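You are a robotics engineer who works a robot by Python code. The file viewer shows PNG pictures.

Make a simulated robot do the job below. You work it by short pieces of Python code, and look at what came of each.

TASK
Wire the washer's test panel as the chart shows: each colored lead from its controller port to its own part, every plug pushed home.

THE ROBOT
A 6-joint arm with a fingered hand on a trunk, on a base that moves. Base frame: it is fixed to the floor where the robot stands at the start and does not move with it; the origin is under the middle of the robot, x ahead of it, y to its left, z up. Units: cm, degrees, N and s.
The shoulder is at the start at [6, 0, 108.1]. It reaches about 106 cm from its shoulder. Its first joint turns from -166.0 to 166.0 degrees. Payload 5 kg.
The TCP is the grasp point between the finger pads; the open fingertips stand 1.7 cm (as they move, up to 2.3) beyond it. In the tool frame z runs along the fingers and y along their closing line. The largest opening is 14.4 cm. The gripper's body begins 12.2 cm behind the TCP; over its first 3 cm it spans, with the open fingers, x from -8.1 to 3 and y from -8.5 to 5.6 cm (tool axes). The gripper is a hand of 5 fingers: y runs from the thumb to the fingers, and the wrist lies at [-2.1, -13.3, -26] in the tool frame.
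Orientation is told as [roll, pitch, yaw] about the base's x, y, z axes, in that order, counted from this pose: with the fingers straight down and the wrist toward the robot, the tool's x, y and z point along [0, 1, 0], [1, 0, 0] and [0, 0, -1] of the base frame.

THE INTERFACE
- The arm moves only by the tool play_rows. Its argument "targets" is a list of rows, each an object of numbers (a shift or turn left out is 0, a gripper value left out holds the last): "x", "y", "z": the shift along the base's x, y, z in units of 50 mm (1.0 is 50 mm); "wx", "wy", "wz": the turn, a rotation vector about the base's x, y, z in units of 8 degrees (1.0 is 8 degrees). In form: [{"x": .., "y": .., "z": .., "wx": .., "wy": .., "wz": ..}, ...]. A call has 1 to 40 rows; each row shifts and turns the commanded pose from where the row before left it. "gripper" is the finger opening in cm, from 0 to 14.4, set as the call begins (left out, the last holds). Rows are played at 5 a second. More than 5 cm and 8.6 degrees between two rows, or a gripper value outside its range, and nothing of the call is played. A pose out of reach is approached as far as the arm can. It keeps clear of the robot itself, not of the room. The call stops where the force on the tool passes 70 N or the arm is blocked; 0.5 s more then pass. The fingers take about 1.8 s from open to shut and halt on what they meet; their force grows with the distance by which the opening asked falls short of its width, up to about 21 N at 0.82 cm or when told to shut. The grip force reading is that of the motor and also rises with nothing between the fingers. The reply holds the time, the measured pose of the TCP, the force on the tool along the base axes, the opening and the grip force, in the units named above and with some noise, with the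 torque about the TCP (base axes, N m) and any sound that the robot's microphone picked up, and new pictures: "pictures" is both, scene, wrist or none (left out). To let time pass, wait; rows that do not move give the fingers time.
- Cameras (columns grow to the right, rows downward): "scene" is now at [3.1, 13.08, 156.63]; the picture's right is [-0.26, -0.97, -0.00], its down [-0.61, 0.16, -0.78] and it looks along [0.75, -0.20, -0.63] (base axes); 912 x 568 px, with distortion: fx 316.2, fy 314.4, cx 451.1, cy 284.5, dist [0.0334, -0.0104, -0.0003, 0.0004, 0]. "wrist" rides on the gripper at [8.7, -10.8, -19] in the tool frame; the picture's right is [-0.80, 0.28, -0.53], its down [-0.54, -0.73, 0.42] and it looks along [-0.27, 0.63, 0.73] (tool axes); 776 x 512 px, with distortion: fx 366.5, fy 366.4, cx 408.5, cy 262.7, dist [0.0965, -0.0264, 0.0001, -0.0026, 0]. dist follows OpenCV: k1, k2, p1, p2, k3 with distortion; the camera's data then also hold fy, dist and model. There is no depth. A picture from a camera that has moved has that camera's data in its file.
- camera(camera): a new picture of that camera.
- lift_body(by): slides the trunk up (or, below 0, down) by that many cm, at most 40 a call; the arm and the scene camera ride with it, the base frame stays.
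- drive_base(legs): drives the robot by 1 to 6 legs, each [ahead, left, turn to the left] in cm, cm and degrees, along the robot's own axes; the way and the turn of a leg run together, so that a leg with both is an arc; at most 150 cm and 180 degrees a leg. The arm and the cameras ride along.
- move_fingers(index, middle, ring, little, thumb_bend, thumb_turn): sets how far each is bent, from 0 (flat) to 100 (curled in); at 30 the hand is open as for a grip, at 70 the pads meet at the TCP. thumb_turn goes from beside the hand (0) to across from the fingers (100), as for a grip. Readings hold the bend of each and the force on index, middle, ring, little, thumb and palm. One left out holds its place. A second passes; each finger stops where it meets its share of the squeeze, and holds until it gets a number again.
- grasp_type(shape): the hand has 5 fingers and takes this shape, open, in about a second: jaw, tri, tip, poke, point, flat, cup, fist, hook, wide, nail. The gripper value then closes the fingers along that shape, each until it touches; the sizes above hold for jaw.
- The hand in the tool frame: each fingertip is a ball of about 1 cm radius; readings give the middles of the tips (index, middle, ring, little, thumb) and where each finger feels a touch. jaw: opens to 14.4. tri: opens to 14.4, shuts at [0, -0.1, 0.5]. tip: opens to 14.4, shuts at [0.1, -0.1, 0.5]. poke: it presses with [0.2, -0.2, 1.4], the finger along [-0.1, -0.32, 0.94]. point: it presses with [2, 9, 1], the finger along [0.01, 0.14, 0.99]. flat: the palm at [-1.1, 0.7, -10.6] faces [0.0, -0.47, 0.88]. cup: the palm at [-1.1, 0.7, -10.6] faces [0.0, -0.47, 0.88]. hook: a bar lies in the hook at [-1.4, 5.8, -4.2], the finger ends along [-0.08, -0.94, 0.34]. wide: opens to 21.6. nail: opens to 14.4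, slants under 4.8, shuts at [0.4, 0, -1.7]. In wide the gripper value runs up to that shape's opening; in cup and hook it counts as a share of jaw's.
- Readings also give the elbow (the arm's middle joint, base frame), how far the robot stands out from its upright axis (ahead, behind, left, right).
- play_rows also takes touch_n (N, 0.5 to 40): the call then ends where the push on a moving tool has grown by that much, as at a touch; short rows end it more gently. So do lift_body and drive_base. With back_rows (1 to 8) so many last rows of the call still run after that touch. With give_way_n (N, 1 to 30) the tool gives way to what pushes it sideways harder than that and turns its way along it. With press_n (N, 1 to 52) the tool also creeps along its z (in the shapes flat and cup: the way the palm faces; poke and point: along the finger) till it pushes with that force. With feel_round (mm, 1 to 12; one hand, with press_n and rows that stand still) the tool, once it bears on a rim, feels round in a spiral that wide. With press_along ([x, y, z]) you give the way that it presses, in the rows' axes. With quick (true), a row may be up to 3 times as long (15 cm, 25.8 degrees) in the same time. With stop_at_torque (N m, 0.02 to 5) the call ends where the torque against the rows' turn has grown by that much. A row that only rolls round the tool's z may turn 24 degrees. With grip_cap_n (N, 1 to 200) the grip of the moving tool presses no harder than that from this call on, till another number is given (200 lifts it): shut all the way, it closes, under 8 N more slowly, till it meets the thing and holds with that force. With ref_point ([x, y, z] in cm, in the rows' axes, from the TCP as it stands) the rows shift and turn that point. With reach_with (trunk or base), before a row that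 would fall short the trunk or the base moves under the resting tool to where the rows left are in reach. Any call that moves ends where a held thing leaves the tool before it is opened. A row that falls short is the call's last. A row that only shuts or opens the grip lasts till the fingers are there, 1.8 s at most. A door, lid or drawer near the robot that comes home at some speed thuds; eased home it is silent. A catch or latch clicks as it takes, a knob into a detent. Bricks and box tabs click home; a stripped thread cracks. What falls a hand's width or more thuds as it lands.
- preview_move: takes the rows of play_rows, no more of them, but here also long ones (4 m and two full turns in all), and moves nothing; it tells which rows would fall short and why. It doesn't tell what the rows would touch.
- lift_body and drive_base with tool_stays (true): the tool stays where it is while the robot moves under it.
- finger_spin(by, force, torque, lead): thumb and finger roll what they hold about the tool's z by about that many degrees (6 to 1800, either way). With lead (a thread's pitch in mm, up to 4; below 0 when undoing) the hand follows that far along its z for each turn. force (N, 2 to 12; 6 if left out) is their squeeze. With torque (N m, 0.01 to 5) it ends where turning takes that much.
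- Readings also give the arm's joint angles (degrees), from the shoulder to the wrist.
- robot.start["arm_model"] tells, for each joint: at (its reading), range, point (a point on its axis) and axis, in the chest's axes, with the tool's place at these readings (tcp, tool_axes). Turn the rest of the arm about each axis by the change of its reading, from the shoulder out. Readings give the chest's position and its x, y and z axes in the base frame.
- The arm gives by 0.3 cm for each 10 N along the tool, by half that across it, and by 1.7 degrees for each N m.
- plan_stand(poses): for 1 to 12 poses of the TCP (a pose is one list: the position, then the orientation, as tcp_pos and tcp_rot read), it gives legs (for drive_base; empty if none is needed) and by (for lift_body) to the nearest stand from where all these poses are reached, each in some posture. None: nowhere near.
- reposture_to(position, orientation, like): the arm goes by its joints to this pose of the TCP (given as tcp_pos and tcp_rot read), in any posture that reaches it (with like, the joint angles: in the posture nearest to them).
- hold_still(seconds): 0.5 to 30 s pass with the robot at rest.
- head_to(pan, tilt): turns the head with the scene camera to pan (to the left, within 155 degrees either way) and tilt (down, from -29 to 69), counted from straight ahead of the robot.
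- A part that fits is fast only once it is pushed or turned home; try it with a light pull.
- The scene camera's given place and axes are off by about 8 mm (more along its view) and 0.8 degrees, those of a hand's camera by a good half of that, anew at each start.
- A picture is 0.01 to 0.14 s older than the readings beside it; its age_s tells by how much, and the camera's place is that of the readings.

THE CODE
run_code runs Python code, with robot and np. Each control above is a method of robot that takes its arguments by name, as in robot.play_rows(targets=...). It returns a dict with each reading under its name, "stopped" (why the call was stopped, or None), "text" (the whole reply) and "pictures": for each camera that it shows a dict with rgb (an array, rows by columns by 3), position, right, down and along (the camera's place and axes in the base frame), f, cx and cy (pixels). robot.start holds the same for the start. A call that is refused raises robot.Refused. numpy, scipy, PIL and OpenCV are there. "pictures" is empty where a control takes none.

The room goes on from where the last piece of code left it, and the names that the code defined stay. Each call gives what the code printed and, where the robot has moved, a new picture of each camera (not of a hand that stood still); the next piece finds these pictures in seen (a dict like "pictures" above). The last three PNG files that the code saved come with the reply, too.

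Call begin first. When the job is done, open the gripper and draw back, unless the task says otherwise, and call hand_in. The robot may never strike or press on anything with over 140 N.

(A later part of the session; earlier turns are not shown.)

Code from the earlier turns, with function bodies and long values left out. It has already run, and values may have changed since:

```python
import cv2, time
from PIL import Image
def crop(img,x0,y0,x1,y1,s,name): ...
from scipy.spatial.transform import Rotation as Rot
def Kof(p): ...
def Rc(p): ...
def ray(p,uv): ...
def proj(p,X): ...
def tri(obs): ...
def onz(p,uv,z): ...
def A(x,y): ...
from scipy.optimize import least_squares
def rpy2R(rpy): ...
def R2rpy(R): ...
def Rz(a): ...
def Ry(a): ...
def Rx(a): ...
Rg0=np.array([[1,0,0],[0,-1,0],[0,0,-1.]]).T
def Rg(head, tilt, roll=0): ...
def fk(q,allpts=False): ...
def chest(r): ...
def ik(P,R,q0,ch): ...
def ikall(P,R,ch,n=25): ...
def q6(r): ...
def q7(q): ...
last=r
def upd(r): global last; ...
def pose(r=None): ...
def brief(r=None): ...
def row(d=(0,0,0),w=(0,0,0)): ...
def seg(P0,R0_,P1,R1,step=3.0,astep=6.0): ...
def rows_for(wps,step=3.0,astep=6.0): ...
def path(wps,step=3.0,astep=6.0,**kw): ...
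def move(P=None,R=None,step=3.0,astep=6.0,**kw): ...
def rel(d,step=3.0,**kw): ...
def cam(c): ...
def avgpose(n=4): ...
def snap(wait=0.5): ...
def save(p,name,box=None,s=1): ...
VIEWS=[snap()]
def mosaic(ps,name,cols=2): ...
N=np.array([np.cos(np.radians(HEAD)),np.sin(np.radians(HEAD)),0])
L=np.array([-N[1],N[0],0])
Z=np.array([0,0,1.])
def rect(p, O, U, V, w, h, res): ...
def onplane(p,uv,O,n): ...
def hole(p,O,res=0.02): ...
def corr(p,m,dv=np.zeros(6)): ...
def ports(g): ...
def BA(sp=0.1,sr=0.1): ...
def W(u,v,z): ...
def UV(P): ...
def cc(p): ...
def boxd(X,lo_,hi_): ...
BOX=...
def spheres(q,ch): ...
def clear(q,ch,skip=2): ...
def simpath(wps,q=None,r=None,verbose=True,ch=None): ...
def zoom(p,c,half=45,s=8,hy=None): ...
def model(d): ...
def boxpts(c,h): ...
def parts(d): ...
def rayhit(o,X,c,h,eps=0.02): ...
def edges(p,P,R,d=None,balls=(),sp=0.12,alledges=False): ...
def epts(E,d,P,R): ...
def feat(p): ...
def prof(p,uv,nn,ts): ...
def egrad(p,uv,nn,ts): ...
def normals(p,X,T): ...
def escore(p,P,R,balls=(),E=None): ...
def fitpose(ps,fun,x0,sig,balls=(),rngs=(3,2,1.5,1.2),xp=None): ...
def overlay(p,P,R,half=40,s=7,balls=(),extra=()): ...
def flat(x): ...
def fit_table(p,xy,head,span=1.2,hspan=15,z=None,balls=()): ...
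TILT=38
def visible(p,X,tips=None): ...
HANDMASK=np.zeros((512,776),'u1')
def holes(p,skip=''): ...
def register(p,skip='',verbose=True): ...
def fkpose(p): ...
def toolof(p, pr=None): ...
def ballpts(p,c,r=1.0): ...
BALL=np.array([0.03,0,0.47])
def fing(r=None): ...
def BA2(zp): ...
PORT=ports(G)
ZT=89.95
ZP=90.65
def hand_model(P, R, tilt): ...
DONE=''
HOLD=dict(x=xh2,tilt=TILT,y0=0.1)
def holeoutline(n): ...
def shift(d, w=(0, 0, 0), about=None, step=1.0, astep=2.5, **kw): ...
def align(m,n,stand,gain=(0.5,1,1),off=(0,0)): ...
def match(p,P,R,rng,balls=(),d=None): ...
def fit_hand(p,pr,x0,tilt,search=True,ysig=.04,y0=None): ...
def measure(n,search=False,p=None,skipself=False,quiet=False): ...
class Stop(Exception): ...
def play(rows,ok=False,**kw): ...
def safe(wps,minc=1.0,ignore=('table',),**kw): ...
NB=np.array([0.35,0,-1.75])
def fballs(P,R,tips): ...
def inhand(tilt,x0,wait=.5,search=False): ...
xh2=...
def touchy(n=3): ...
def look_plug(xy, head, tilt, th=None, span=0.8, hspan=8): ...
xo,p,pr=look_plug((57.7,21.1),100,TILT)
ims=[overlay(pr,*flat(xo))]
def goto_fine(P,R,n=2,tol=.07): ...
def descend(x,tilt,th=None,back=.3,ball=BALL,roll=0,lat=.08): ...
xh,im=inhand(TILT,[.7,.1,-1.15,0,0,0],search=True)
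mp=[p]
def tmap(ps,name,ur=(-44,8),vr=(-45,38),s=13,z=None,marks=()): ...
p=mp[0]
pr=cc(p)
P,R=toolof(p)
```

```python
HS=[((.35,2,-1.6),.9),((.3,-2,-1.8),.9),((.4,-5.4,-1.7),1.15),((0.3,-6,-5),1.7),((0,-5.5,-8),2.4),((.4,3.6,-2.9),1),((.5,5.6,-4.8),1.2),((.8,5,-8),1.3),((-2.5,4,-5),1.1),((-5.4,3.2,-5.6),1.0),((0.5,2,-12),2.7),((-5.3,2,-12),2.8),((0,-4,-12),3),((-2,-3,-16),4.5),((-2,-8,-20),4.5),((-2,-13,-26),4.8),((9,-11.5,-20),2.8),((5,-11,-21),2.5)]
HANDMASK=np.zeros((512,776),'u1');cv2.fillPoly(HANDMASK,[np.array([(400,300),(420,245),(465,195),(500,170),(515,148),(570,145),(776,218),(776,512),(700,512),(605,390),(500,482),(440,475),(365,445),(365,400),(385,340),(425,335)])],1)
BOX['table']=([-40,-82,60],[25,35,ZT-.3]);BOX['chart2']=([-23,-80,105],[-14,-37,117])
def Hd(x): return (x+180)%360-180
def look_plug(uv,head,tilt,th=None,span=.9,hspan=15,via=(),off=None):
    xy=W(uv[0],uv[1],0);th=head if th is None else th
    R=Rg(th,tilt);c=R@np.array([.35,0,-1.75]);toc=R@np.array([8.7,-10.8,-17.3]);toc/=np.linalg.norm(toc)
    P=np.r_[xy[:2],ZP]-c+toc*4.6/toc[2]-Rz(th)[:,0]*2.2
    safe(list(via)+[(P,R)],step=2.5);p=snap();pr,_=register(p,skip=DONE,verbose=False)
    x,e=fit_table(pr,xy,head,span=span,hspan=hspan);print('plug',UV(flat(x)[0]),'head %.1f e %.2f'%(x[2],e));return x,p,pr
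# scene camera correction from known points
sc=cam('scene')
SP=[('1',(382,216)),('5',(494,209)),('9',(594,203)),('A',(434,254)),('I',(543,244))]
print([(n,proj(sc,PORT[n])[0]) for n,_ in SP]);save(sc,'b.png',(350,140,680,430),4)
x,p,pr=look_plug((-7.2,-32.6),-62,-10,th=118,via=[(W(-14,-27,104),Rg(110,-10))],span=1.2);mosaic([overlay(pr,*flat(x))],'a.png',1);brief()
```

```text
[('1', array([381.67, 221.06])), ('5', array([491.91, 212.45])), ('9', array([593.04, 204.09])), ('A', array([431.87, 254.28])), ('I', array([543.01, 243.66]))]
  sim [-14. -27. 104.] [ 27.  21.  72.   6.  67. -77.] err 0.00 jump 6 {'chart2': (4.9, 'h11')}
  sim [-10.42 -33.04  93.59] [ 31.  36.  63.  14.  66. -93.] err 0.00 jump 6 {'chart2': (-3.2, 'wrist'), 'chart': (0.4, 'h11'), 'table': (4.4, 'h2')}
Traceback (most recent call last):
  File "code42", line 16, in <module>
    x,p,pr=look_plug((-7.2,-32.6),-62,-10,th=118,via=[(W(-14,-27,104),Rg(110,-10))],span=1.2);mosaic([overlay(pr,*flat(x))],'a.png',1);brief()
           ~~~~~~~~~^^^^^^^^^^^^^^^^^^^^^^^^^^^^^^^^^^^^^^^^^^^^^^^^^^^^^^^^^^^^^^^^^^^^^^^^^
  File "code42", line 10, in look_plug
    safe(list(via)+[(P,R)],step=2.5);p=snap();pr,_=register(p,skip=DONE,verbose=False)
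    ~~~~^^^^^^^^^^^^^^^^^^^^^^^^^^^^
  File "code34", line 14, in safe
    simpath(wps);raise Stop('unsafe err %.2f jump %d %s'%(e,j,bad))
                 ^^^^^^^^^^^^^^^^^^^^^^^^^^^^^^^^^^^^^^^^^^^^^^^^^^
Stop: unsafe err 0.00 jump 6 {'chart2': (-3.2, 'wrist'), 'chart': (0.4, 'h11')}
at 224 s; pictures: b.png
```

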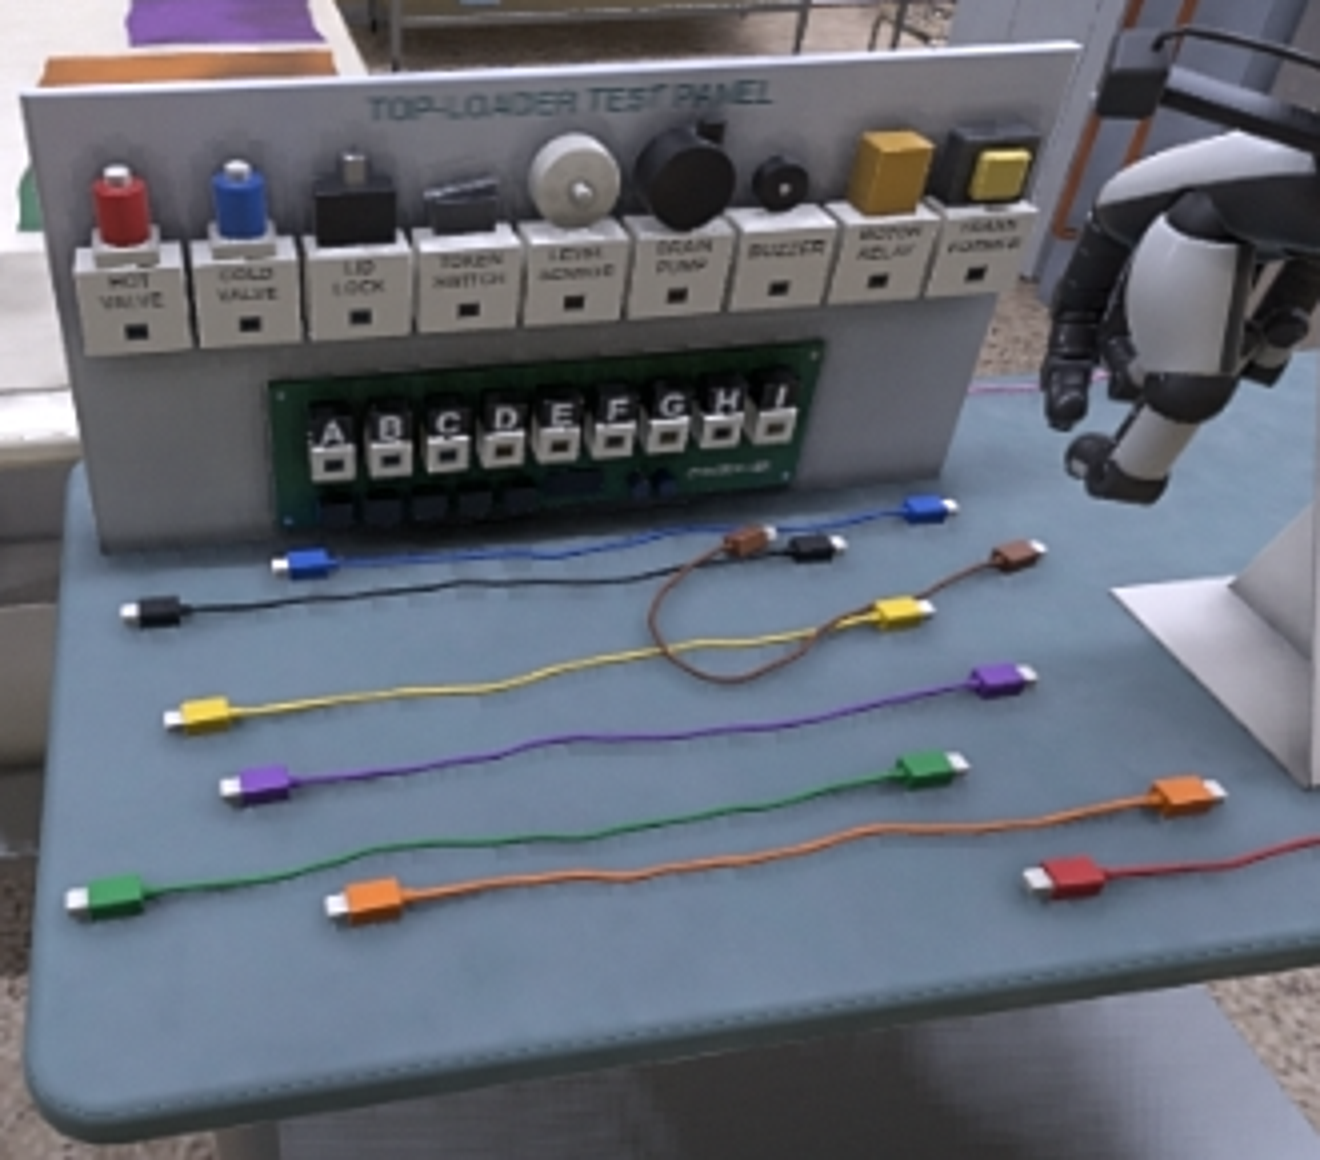

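```python
pts=[(PORT['1'],(136,332)),(PORT['5'],(574,302)),(PORT['9'],(976,274)),(PORT['A'],(333,464)),(PORT['I'],(774,428)),([57.85,34.9,ZP],(115,897)),([57.85,21.3,ZP],(372,899)),([71.6,31.9,ZP],(205,716)),([81.8,36.5,ZP],(158,611))]
X=np.array([a for a,b in pts]);uv=np.array([b for a,b in pts])/4+[349.625,139.625]
s=least_squares(lambda m:np.r_[(proj(corr(sc,m),X)-uv).ravel()/.4,m[:3]/.8,m[3:]/.8],np.zeros(6));SM=s.x;print(SM,s.fun[:-6].std()*.4)
def cs(p): return corr(p,SM)
def tmap(ps,name,ur=(-44,8),vr=(-45,38),s=12,z=None,marks=()):
    z=ZT+.4 if z is None else z;out=None
    for p in ps:
        wr=p['rgb'].shape[1]==776;q=dict(cc(p) if wr else cs(p))
        a=(W((ur[0]+ur[1])/2,(vr[0]+vr[1])/2,z),-L,-N,vr[1]-vr[0],ur[1]-ur[0],1/s)
        im,_,_=rect(q,*a)
        q['rgb']=(1-HANDMASK)*255 if wr else np.full(p['rgb'].shape[:2],255,'u1')
        mk=rect(q,*a)[0]>250
        if out is None: out=im.copy();have=mk
        else: sel=mk&~have;out[sel]=im[sel];have|=mk
    px=lambda u,v:(int((vr[1]-v)*s),int((ur[1]-u)*s))
    for u in range(-40,ur[1]+1,10):
        for v in range(-80,vr[1]+1,10): cv2.drawMarker(out,px(u,v),(255,255,255),cv2.MARKER_CROSS,7,1)
        cv2.putText(out,str(u),(2,px(u,0)[1]+4),0,.45,(255,255,0),1)
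    for v in range(-80,vr[1]+1,10): cv2.putText(out,str(v),(px(0,v)[0]-10,out.shape[0]-4),0,.45,(255,255,0),1)
    for u,v in marks: cv2.circle(out,px(u,v),4,(255,0,0),1)
    Image.fromarray(out).save(name);return out
def suv(uv,p=None,z=None): return UV(onz(cs(p or seen['scene']),uv,ZP if z is None else z))[:2]
print(suv((604,278.5),sc))
simpath([(W(-14,-27,104),Rg(110,-30)),(W(-9,-33,93),Rg(118,-30)),(W(-7.2,-32.3,89.6),None)])
```

```text
[-0.28 -0.33 -0.62  0.05  0.08 -0.73] 0.1415129892843786
[ -7.74 -32.82]
  sim [-14. -27. 104.] [ 21.  10.  89.  -1.  41. -67.] err 0.00 jump 4 {}
  sim [ -9. -33.  93.] [ 26.  26.  83.  21.  35. -93.] err 0.00 jump 7 {'parts': (4.8, 'h11'), 'chart': (2.3, 'h2'), 'chart2': (3.7, 'wrist'), 'table': (3.5, 'h2')}
  sim [ -7.2 -32.3  89.6] [ 24.  29.  83.  24.  30. -93.] err 0.00 jump 7 {'table': (0.1, 'h2'), 'chart': (3.0, 'h2'), 'plate': (4.0, 'h6'), 'chart2': (4.4, 'wrist'), 'parts': (4.4, 'h11')}
at 224 s; pictures: none, as the robot has not moved
```

```python
x,p,pr=look_plug((-7.5,-32.7),-62,-30,th=115,via=[(W(-14,-27,104),Rg(110,-30))],span=1.0);mosaic([overlay(pr,*flat(x))],'a.png',1);brief()
```

```text
plug [ -7.82 -32.46  90.65] head -65.0 e 0.20
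t 227.3 P [84.07, -23.13, 93.88] rot [-29.8, -0.5, 25.0] F [0.13, 0.15, 0.14] w 2.88 gf 0.1 q [24.8, 17.6, 0.0, 93.8, 20.6, 30.1, -88.4] stop None {}
at 227 s; pictures: scene, wrist, a.png
```

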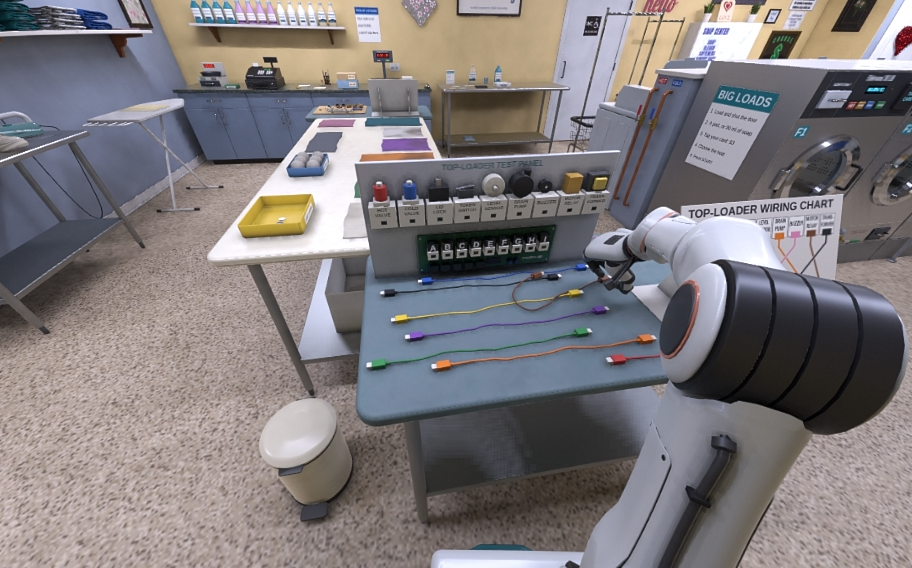

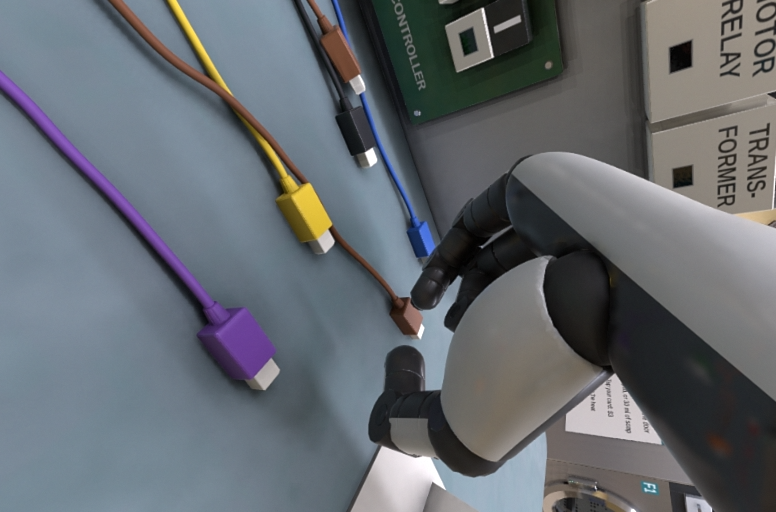

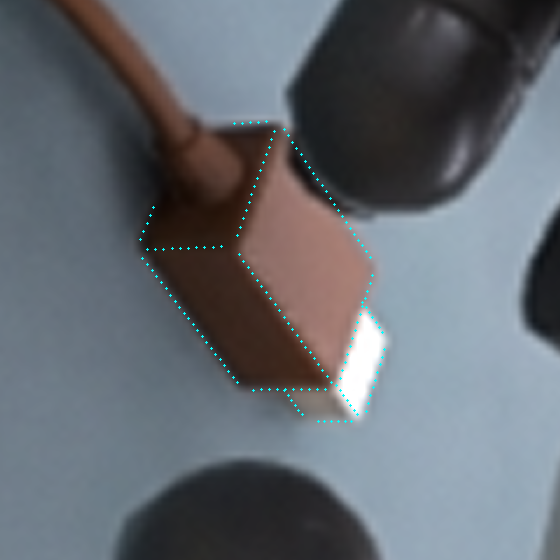

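```python
def mf(n=3,**kw):
    r=play([row()]*n,**kw);return np.array(r.get('mean force',r['contact_force']))
def grab(x,tilt,th=None,back=.35,roll=-1.5,cap=200,lat=.08,dz=0.,minc=1.0):
    th=x[2] if th is None else th
    R=Rg(th,tilt,roll);Pp,Rp=flat(x);tgt=Pp-back*Rp[:,0]-R@NB-lat*Rz(th)[:,1];tgt[2]+=2.1+dz
    safe([(tgt,R)],step=1.5,astep=4,minc=minc);goto_fine(tgt,R,1)
    z0=pose()[0][2]
    for k in range(4):
        left=2.0+dz-(z0-pose()[0][2])
        if left<.05: break
        r=rel([0,0,-left],step=.12,touch_n=2.5);F=mf()
        if F[2]>.8: break
    P,R=pose();hb=[(P+R@np.array(last['fingertips'][i]))[2]-ZT for i in(0,4)]
    print(' down ball h',np.round(hb,2),'F',F.round(1),'M',last['moment'],'ff',last['finger forces'])
    if min(hb)>1.36+dz: raise Stop('fingers too high')
    if F[2]>2.5: play([row((0,0,.07))])
    play([row()]*9,gripper=0,grip_cap_n=cap);T=touchy(2);print(' grip',last['grasp_force'],last['width'],T if T is None else T.tolist(),'F',last['mean force'])
    if T is None: raise Stop('no hold')
grab(x,-30,th=x[2]+180);p=snap();ims=[zoom(p,(415,325),50,5)]
rel([0,0,3],step=.5);p=snap();brief();fing();ims.append(zoom(p,(415,325),50,5));mosaic(ims,'a.png')
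```

```text
down ball h [1.37 1.39] F [ 0.2 -0.1  1.1] M [-0.02, 0.05, -0.02] ff [0.0, 0.0, 0.1, 0.1, 1.2, 0.0]
Traceback (most recent call last):
  File "code45", line 20, in <module>
    grab(x,-30,th=x[2]+180);p=snap();ims=[zoom(p,(415,325),50,5)]
    ~~~~^^^^^^^^^^^^^^^^^^^
  File "code45", line 16, in grab
    if min(hb)>1.36+dz: raise Stop('fingers too high')
                        ^^^^^^^^^^^^^^^^^^^^^^^^^^^^^^
Stop: fingers too high
at 235 s; pictures: scene, wrist
```

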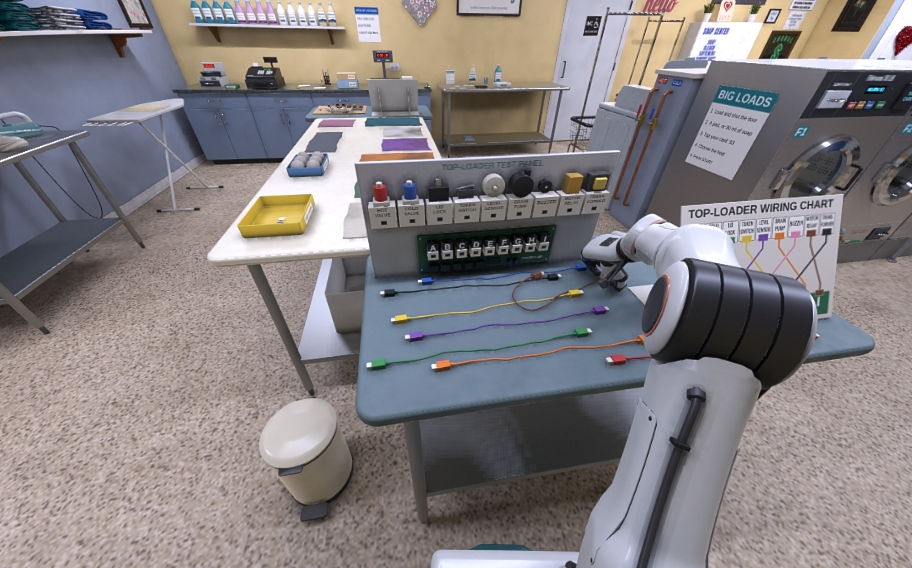

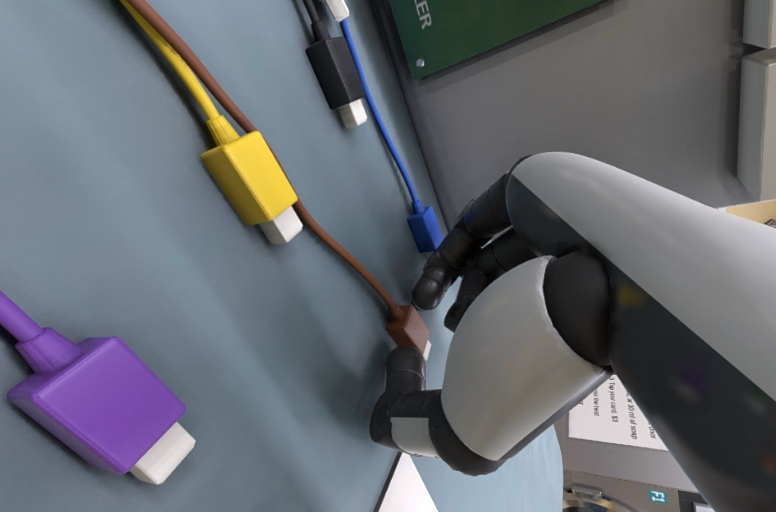

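```python
fing()
rel([0,0,1.0],step=.5)
try: grab(x,-28,th=x[2]+180,roll=1.5)
finally: fing()
p=snap();ims=[zoom(p,(415,325),50,5)]
rel([0,0,3],step=.5);p=snap();brief();fing();ims.append(zoom(p,(415,325),50,5));mosaic(ims,'a.png')
```

```text
ff [0.0, 0.0, 0.1, 0.1, 1.2, 0.0] touch [None, None, None, None, [1.12, -1.83, -0.75]] tips [0.28, 2.52, -1.65] [0.34, -2.54, -1.83]
 down ball h [1.36 1.6 ] F [-0.1  0.2  1.6] M [0.02, -0.02, 0.01] ff [1.3, 0.1, 0.0, 0.0, 0.1, 0.1]
   ff [1.3, 0.1, 0.0, 0.0, 0.1, 0.1] touch [[0.76, 2.01, -0.46], None, None, None, None] tips [0.28, 2.52, -1.65] [0.34, -2.54, -1.83]
Traceback (most recent call last):
  File "code46", line 4, in <module>
    try: grab(x,-28,th=x[2]+180,roll=1.5)
         ~~~~^^^^^^^^^^^^^^^^^^^^^^^^^^^^
  File "code45", line 16, in grab
    if min(hb)>1.36+dz: raise Stop('fingers too high')
                        ^^^^^^^^^^^^^^^^^^^^^^^^^^^^^^
Stop: fingers too high
at 242 s; pictures: scene, wrist
```

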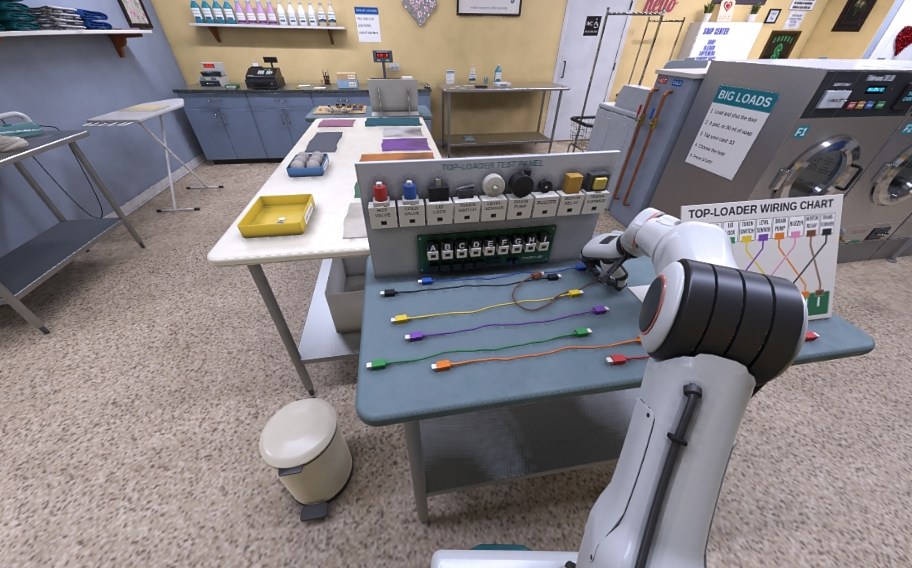

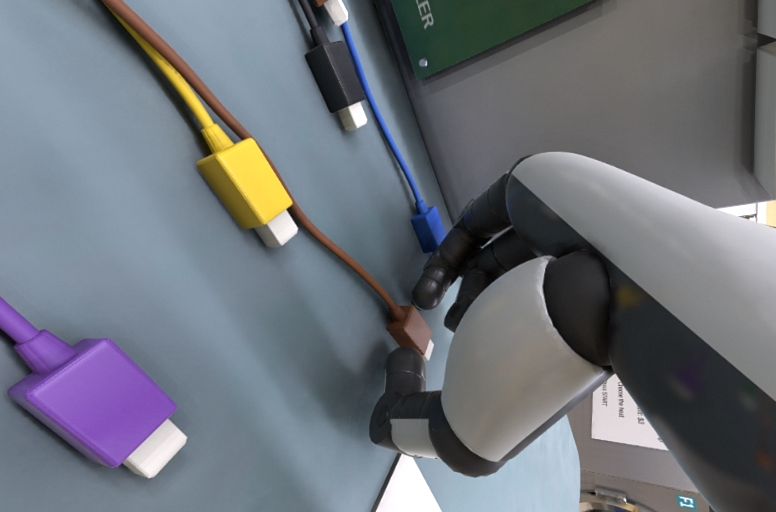

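```python
def grab(x,tilt,th=None,back=.35,roll=-1.,cap=200,lat=.08,dz=0.,minc=1.0,hmax=1.5):
    th=x[2] if th is None else th
    R=Rg(th,tilt,roll);Pp,Rp=flat(x);tgt=Pp-back*Rp[:,0]-R@NB-lat*Rz(th)[:,1];tgt[2]+=2.1+dz
    safe([(tgt,R)],step=1.5,astep=4,minc=minc);goto_fine(tgt,R,1)
    z0=pose()[0][2]
    for k in range(4):
        left=2.0+dz-(z0-pose()[0][2])
        if left<.05: break
        r=rel([0,0,-left],step=.12,touch_n=2.5);F=mf()
        if F[2]>.8: break
    if F[2]<2: play([row((0,0,-.06))]);F=mf()
    P,R=pose();hb=[(P+R@np.array(last['fingertips'][i]))[2]-ZT for i in(0,4)]
    print(' down ball h',np.round(hb,2),'F',F.round(1),'ff',last['finger forces'],last.get('touch'))
    if min(hb)>hmax+dz: raise Stop('fingers too high')
    play([row()]*9,gripper=0,grip_cap_n=cap);T=touchy(1);print(' grip',last['grasp_force'],last['width'],T if T is None else T.tolist(),'F',last['mean force'])
    if T is None: raise Stop('no hold')
rel([0,0,1.0],step=.5)
grab(x,-26,th=x[2]+180,roll=-.7)
p=snap();ims=[zoom(p,(415,325),50,5)]
rel([0,0,1.5],step=.3);p=snap(2);brief();fing();ims.append(zoom(p,(415,325),50,5));mosaic(ims,'a.png')
```

```text
down ball h [1.39 1.55] F [-0.2 -0.6  2.4] ff [1.0, 0.0, 0.0, 0.0, 2.3, 0.1] [[0.84, 2.07, -0.57], None, None, None, [1.13, -1.96, -0.73]]
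 grip 21.0 1.42 [[0.37, 0.91, -1.32], [0.24, -0.83, -1.46]] F [0.32, -0.61, 2.79]
t 257.1 P [89.62, -25.18, 91.26] rot [-26.5, -0.7, 24.9] F [-0.01, -0.06, -0.16] w 1.26 gf 9.7 q [25.3, 29.7, 0.0, 79.2, 18.9, 35.9, -87.3] stop None {}
   ff [7.5, 0.0, 0.0, 0.1, 7.6, 0.2] touch [[0.46, 0.8, -1.63], None, None, None, [0.45, -0.92, -1.68]] tips [0.39, 1.59, -1.59] [0.42, -1.88, -1.79]
at 257 s; pictures: scene, wrist, a.png
```

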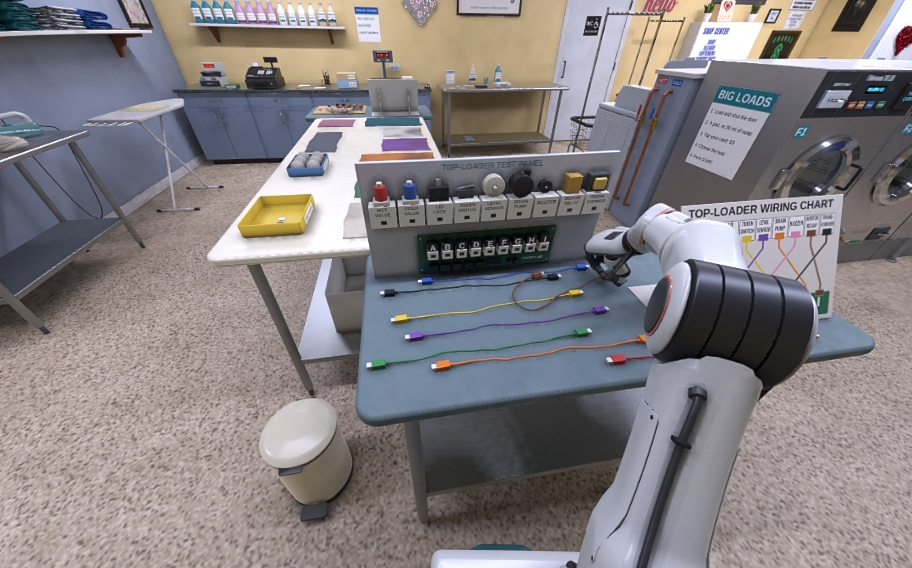

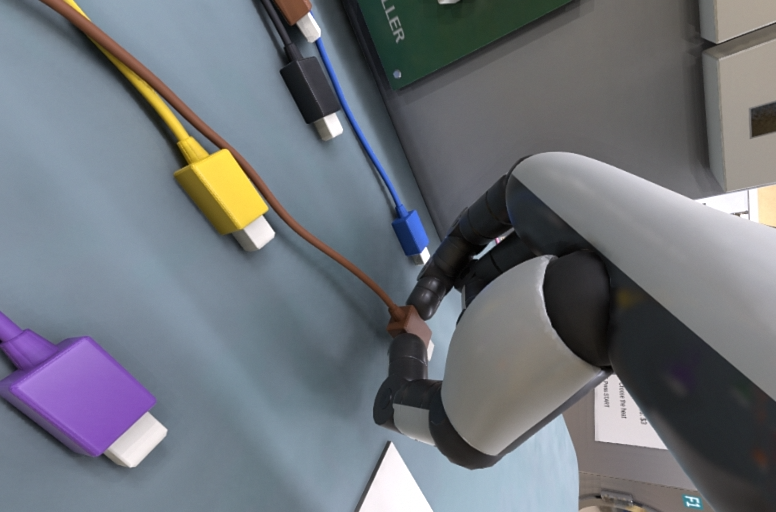

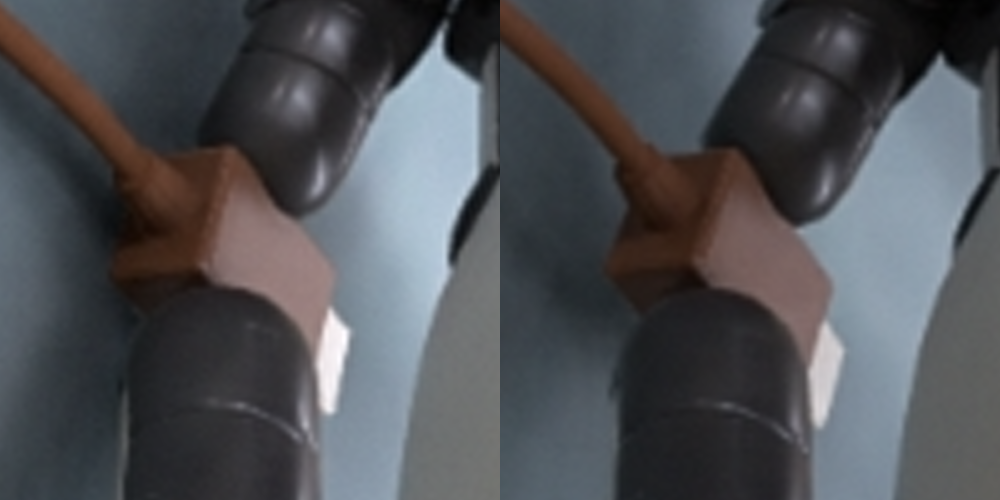

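```python
def tcp_for(u,v,z,R): return W(u,v,z)-R@NB
R1=Rg(115,-26,-.7);R2=Rg(140,-26,-.7);R3=Rg(182,-26,-.7)
wps=[(tcp_for(-8,-32,95.5,R1),R1),(tcp_for(-16,-22,96,R2),R2),(tcp_for(-17,-11,95,R3),R3)]
simpath(wps)
safe(wps,step=1.5,astep=4);brief();fing();p=snap()
tmap([cam('scene')],'a.png')
```

```text
sim [ -7.7  -33.04  94.08] [ 25.  29.  76.  15.  40. -85.] err 0.00 jump 4 {'chart': (2.5, 'h2'), 'chart2': (2.8, 'wrist'), 'parts': (3.3, 'h11'), 'plate': (4.3, 'h6'), 'table': (4.6, 'h2')}
  sim [-15.29 -22.82  94.58] [  28.   14.   96.   32.   54. -127.] err 0.00 jump 12 {'chart2': (4.2, 'wrist'), 'chart': (4.4, 'h2'), 'table': (4.7, 'h2')}
  sim [-15.93 -11.13  93.58] [  24.   20.   90.   22.   87. -166.] err 0.00 jump 12 {'table': (4.1, 'h2')}
t 262.1 P [77.41, -4.78, 93.72] rot [-25.8, -0.8, 92.0] F [0.2, 0.7, 0.5] w 1.18 gf 9.4 q [24.2, 19.6, 0.0, 90.2, 21.5, 87.6, -165.9] stop None {}
   ff [15.4, 0.0, 0.0, 0.0, 15.3, 0.0] touch [[0.32, 0.85, -1.44], None, None, None, [0.17, -0.99, -1.39]] tips [0.54, 1.52, -1.58] [0.31, -1.81, -1.8]
at 263 s; pictures: scene, wrist, a.png
```

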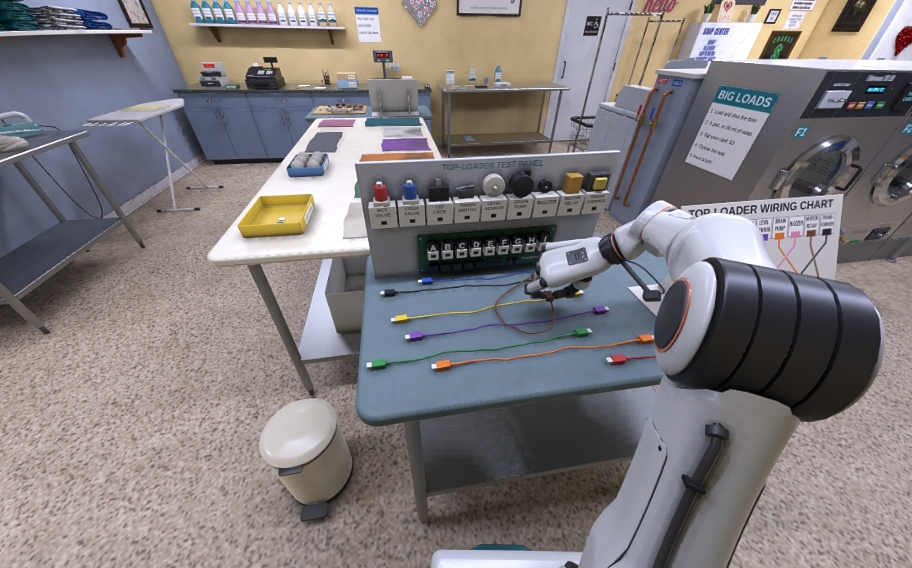

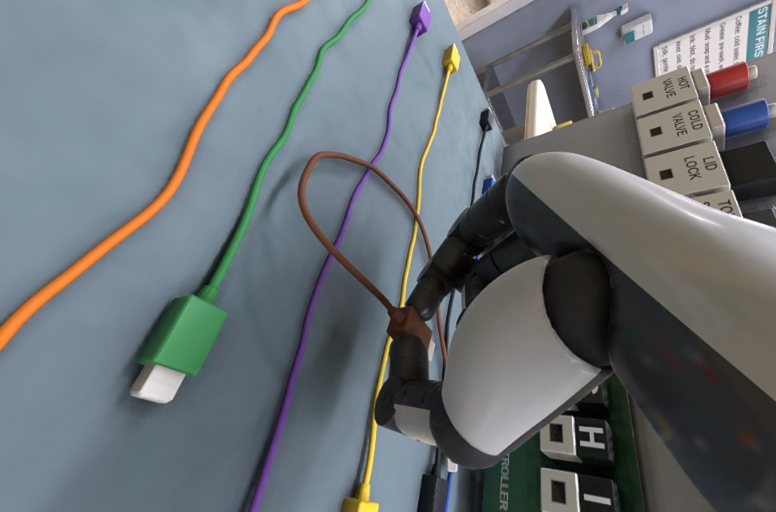

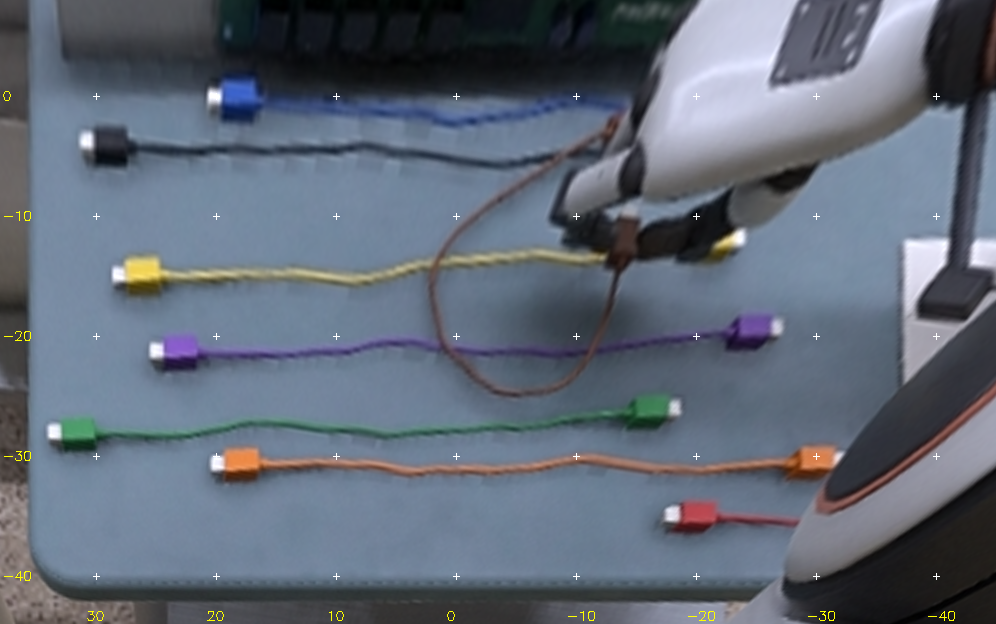

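```python
def putdown(u,v,R,open_=2.9,lift=5):
    safe([(tcp_for(u,v,ZT+2.6,R),R)],step=1.2,astep=4);goto_fine(tcp_for(u,v,ZT+2.6,R),R,1)
    z0=pose()[0][2]
    for k in range(3):
        left=1.9-(z0-pose()[0][2])
        if left<.05: break
        rel([0,0,-left],step=.12,touch_n=2.0);F=mf()
        if F[2]>.7: break
    print(' put F',F.round(1),'ball h %.2f'%((pose()[0]+pose()[1]@NB)[2]-ZT))
    play([row()]*4,gripper=open_);rel([0,0,lift],step=1.0)
putdown(-16.7,-6.5,R3);p=snap();save(p,'b.png')
safe([(W(-22,-12,108),Rg(130,0)),(W(-26,-14,110),Rg(85,8))]);p=snap();tmap([p,cam('scene')],'a.png');brief()
```

```text
put F [-0.1 -0.4  1. ] ball h 1.34
t 277.5 P [68.13, -9.38, 109.87] rot [7.9, -0.1, -4.8] F [-0.11, -0.2, 0.25] w 2.86 gf 0.1 q [26.1, -7.2, 0.0, 97.6, 3.7, 68.2, -43.9] stop None {}
at 277 s; pictures: scene, wrist, b.png, a.png
```

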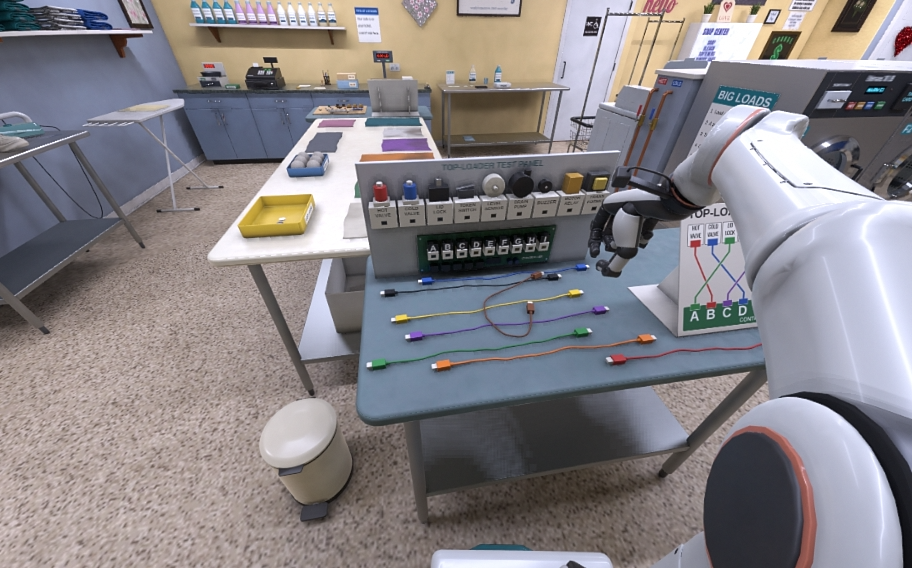

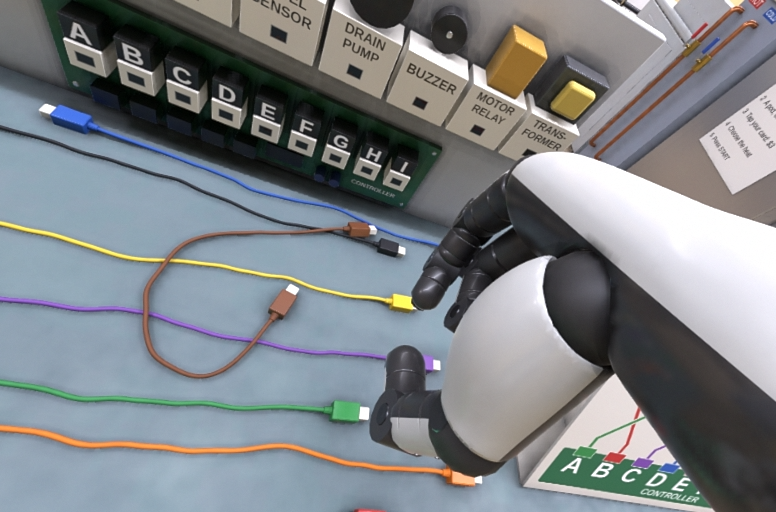

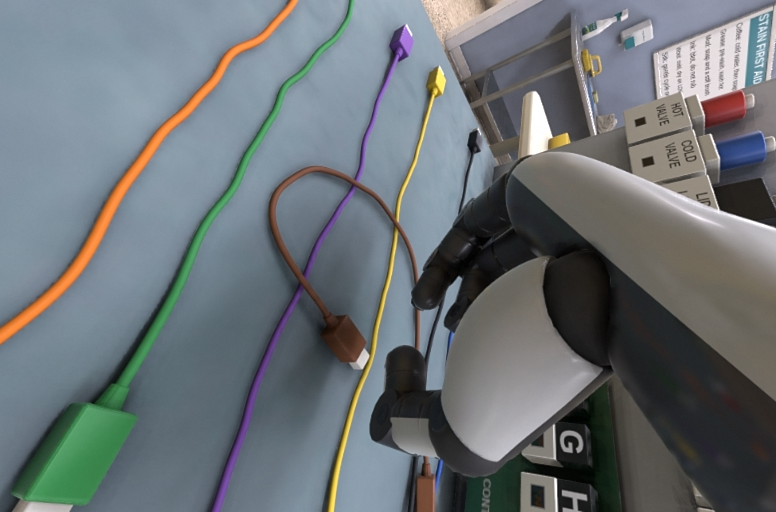

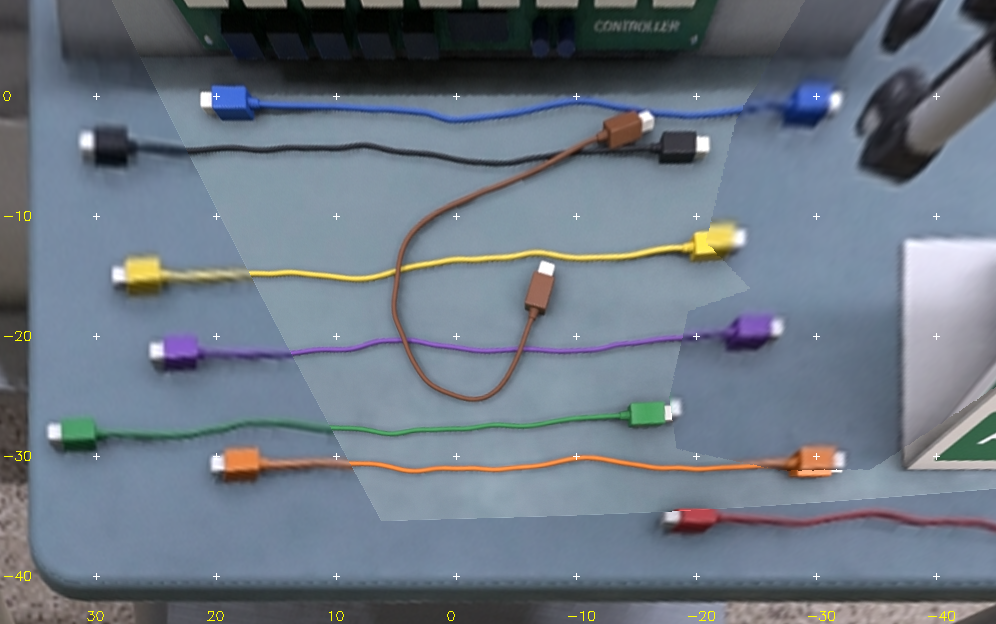

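```python
def fballs(P,R,tips):
    i,t=np.array(tips[0]),np.array(tips[4])
    if i[2]<-.6: return [(P+R@i,1.0),(P+R@(i+[0,1,-.9]),1.1),(P+R@t,1.15),(P+R@(t+[0,-1.2,0]),1.25)]
    return [(P+R@i,1.1),(P+R@(i+[0,.4,-1.2]),1.15),(P+R@t,1.35),(P+R@(t+[0,-.7,-1.2]),1.5),(P+R@(t+[0,-1.5,-2.5]),1.6)]
def lev(tilt): return Ry(-tilt)@Rg0
def take_hold(tilt,back,n=3,search=True):
    T=touchy(n)
    if T is None: raise Stop('no hold')
    c=lev(tilt)@T.mean(0);HOLD.update(tilt=tilt,y0=float(c[1]),x=np.array([c[0]+back,c[1],c[2]-.5,0,0,0]))
    p=snap();pr=cc(p);x,e,fun,B=fit_hand(p,pr,HOLD['x'],tilt,y0=HOLD['y0'],ysig=.005,search=search);HOLD['x']=x
    print(' hold: contact',c,'plug',x,'e %.2f gf %.1f'%(e,last['grasp_force']));return overlay(pr,*fun(x),balls=B)
x,p,pr=look_plug((-16.6,-6.8),-6,31,via=[(W(-22,-8,104),Rg(40,20))]);ims=[overlay(pr,*flat(x))]
grab(x,31,back=.55,roll=-1);rel([0,0,1.5],step=.3)
ims.append(take_hold(31,.55));mosaic(ims,'a.png')
```

```text
plug [-16.56  -7.    90.65] head -6.5 e 0.20
 down ball h [1.29 1.28] F [-0.6 -0.4  2.6] ff [0.1, 0.0, 0.0, 0.0, 1.8, 0.0] [None, None, None, None, [-0.4, -2.9, -0.78]]
 grip 10.1 1.27 [[0.39, 0.86, -1.59], [0.28, -1.17, -1.79]] F [-0.23, -0.18, 0.05]
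 hold: contact [-0.58  0.09  1.65] plug [-0.02  0.09  0.98  2.45  1.96  0.05] e 0.24 gf 9.8
at 298 s; pictures: scene, wrist, a.png
```

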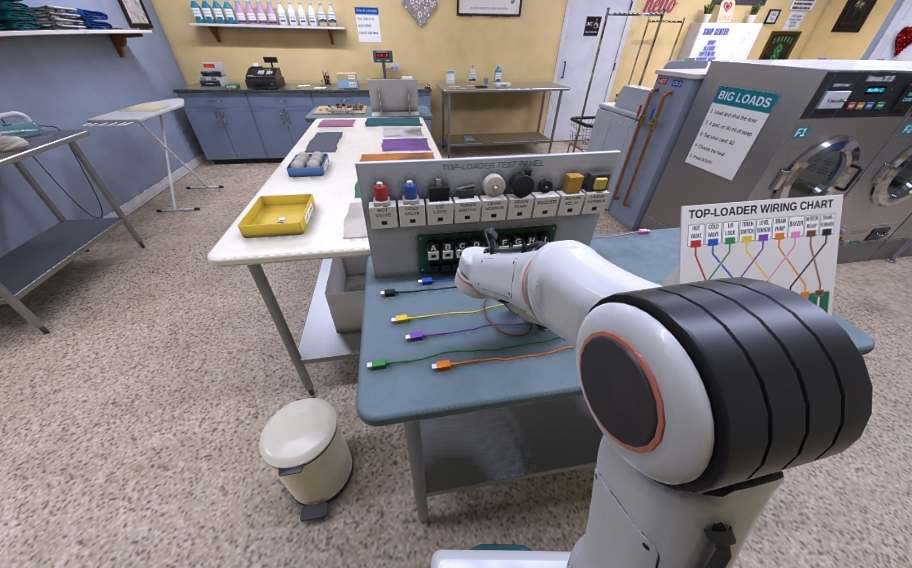

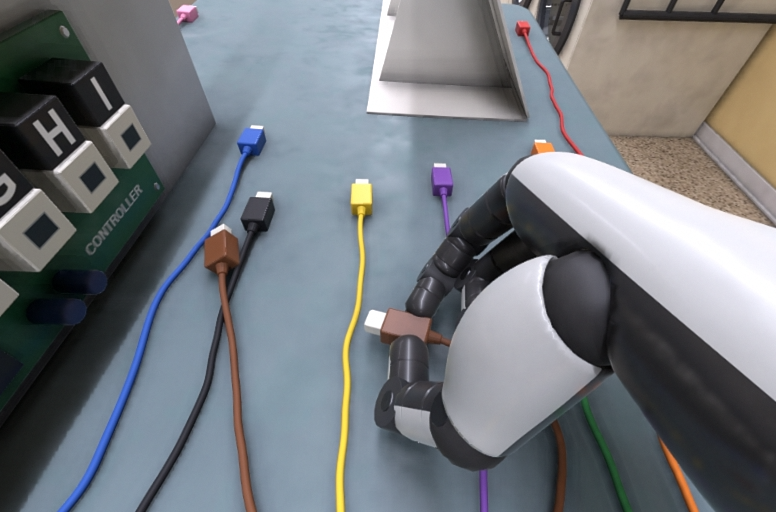

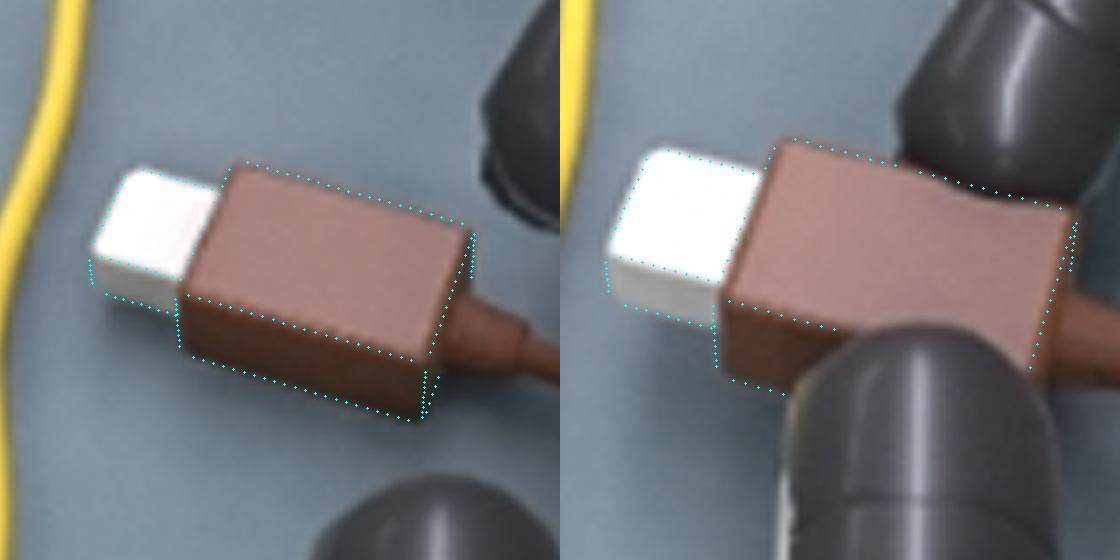

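```python
pr=register(VIEWS[2],verbose=False)[0]
im1,_,_=rect(pr,PORT['E'],-L,-Z,12,5,.01);im2,_,_=rect(pr,PORT['5']+Z*1.5,-L,-Z,12,8,.01)
for im,z0 in((im1,250),(im2,550)):
    for k in range(-6,7): cv2.line(im,(600+100*k,z0-8),(600+100*k,z0+8),(255,0,0),1)
    for k in range(-5,6): cv2.line(im,(592,z0+100*k),(608,z0+100*k),(255,0,0),1)
Image.fromarray(np.vstack([im2,im1])).save('a.png')
```

```text
at 298 s; pictures: a.png
```

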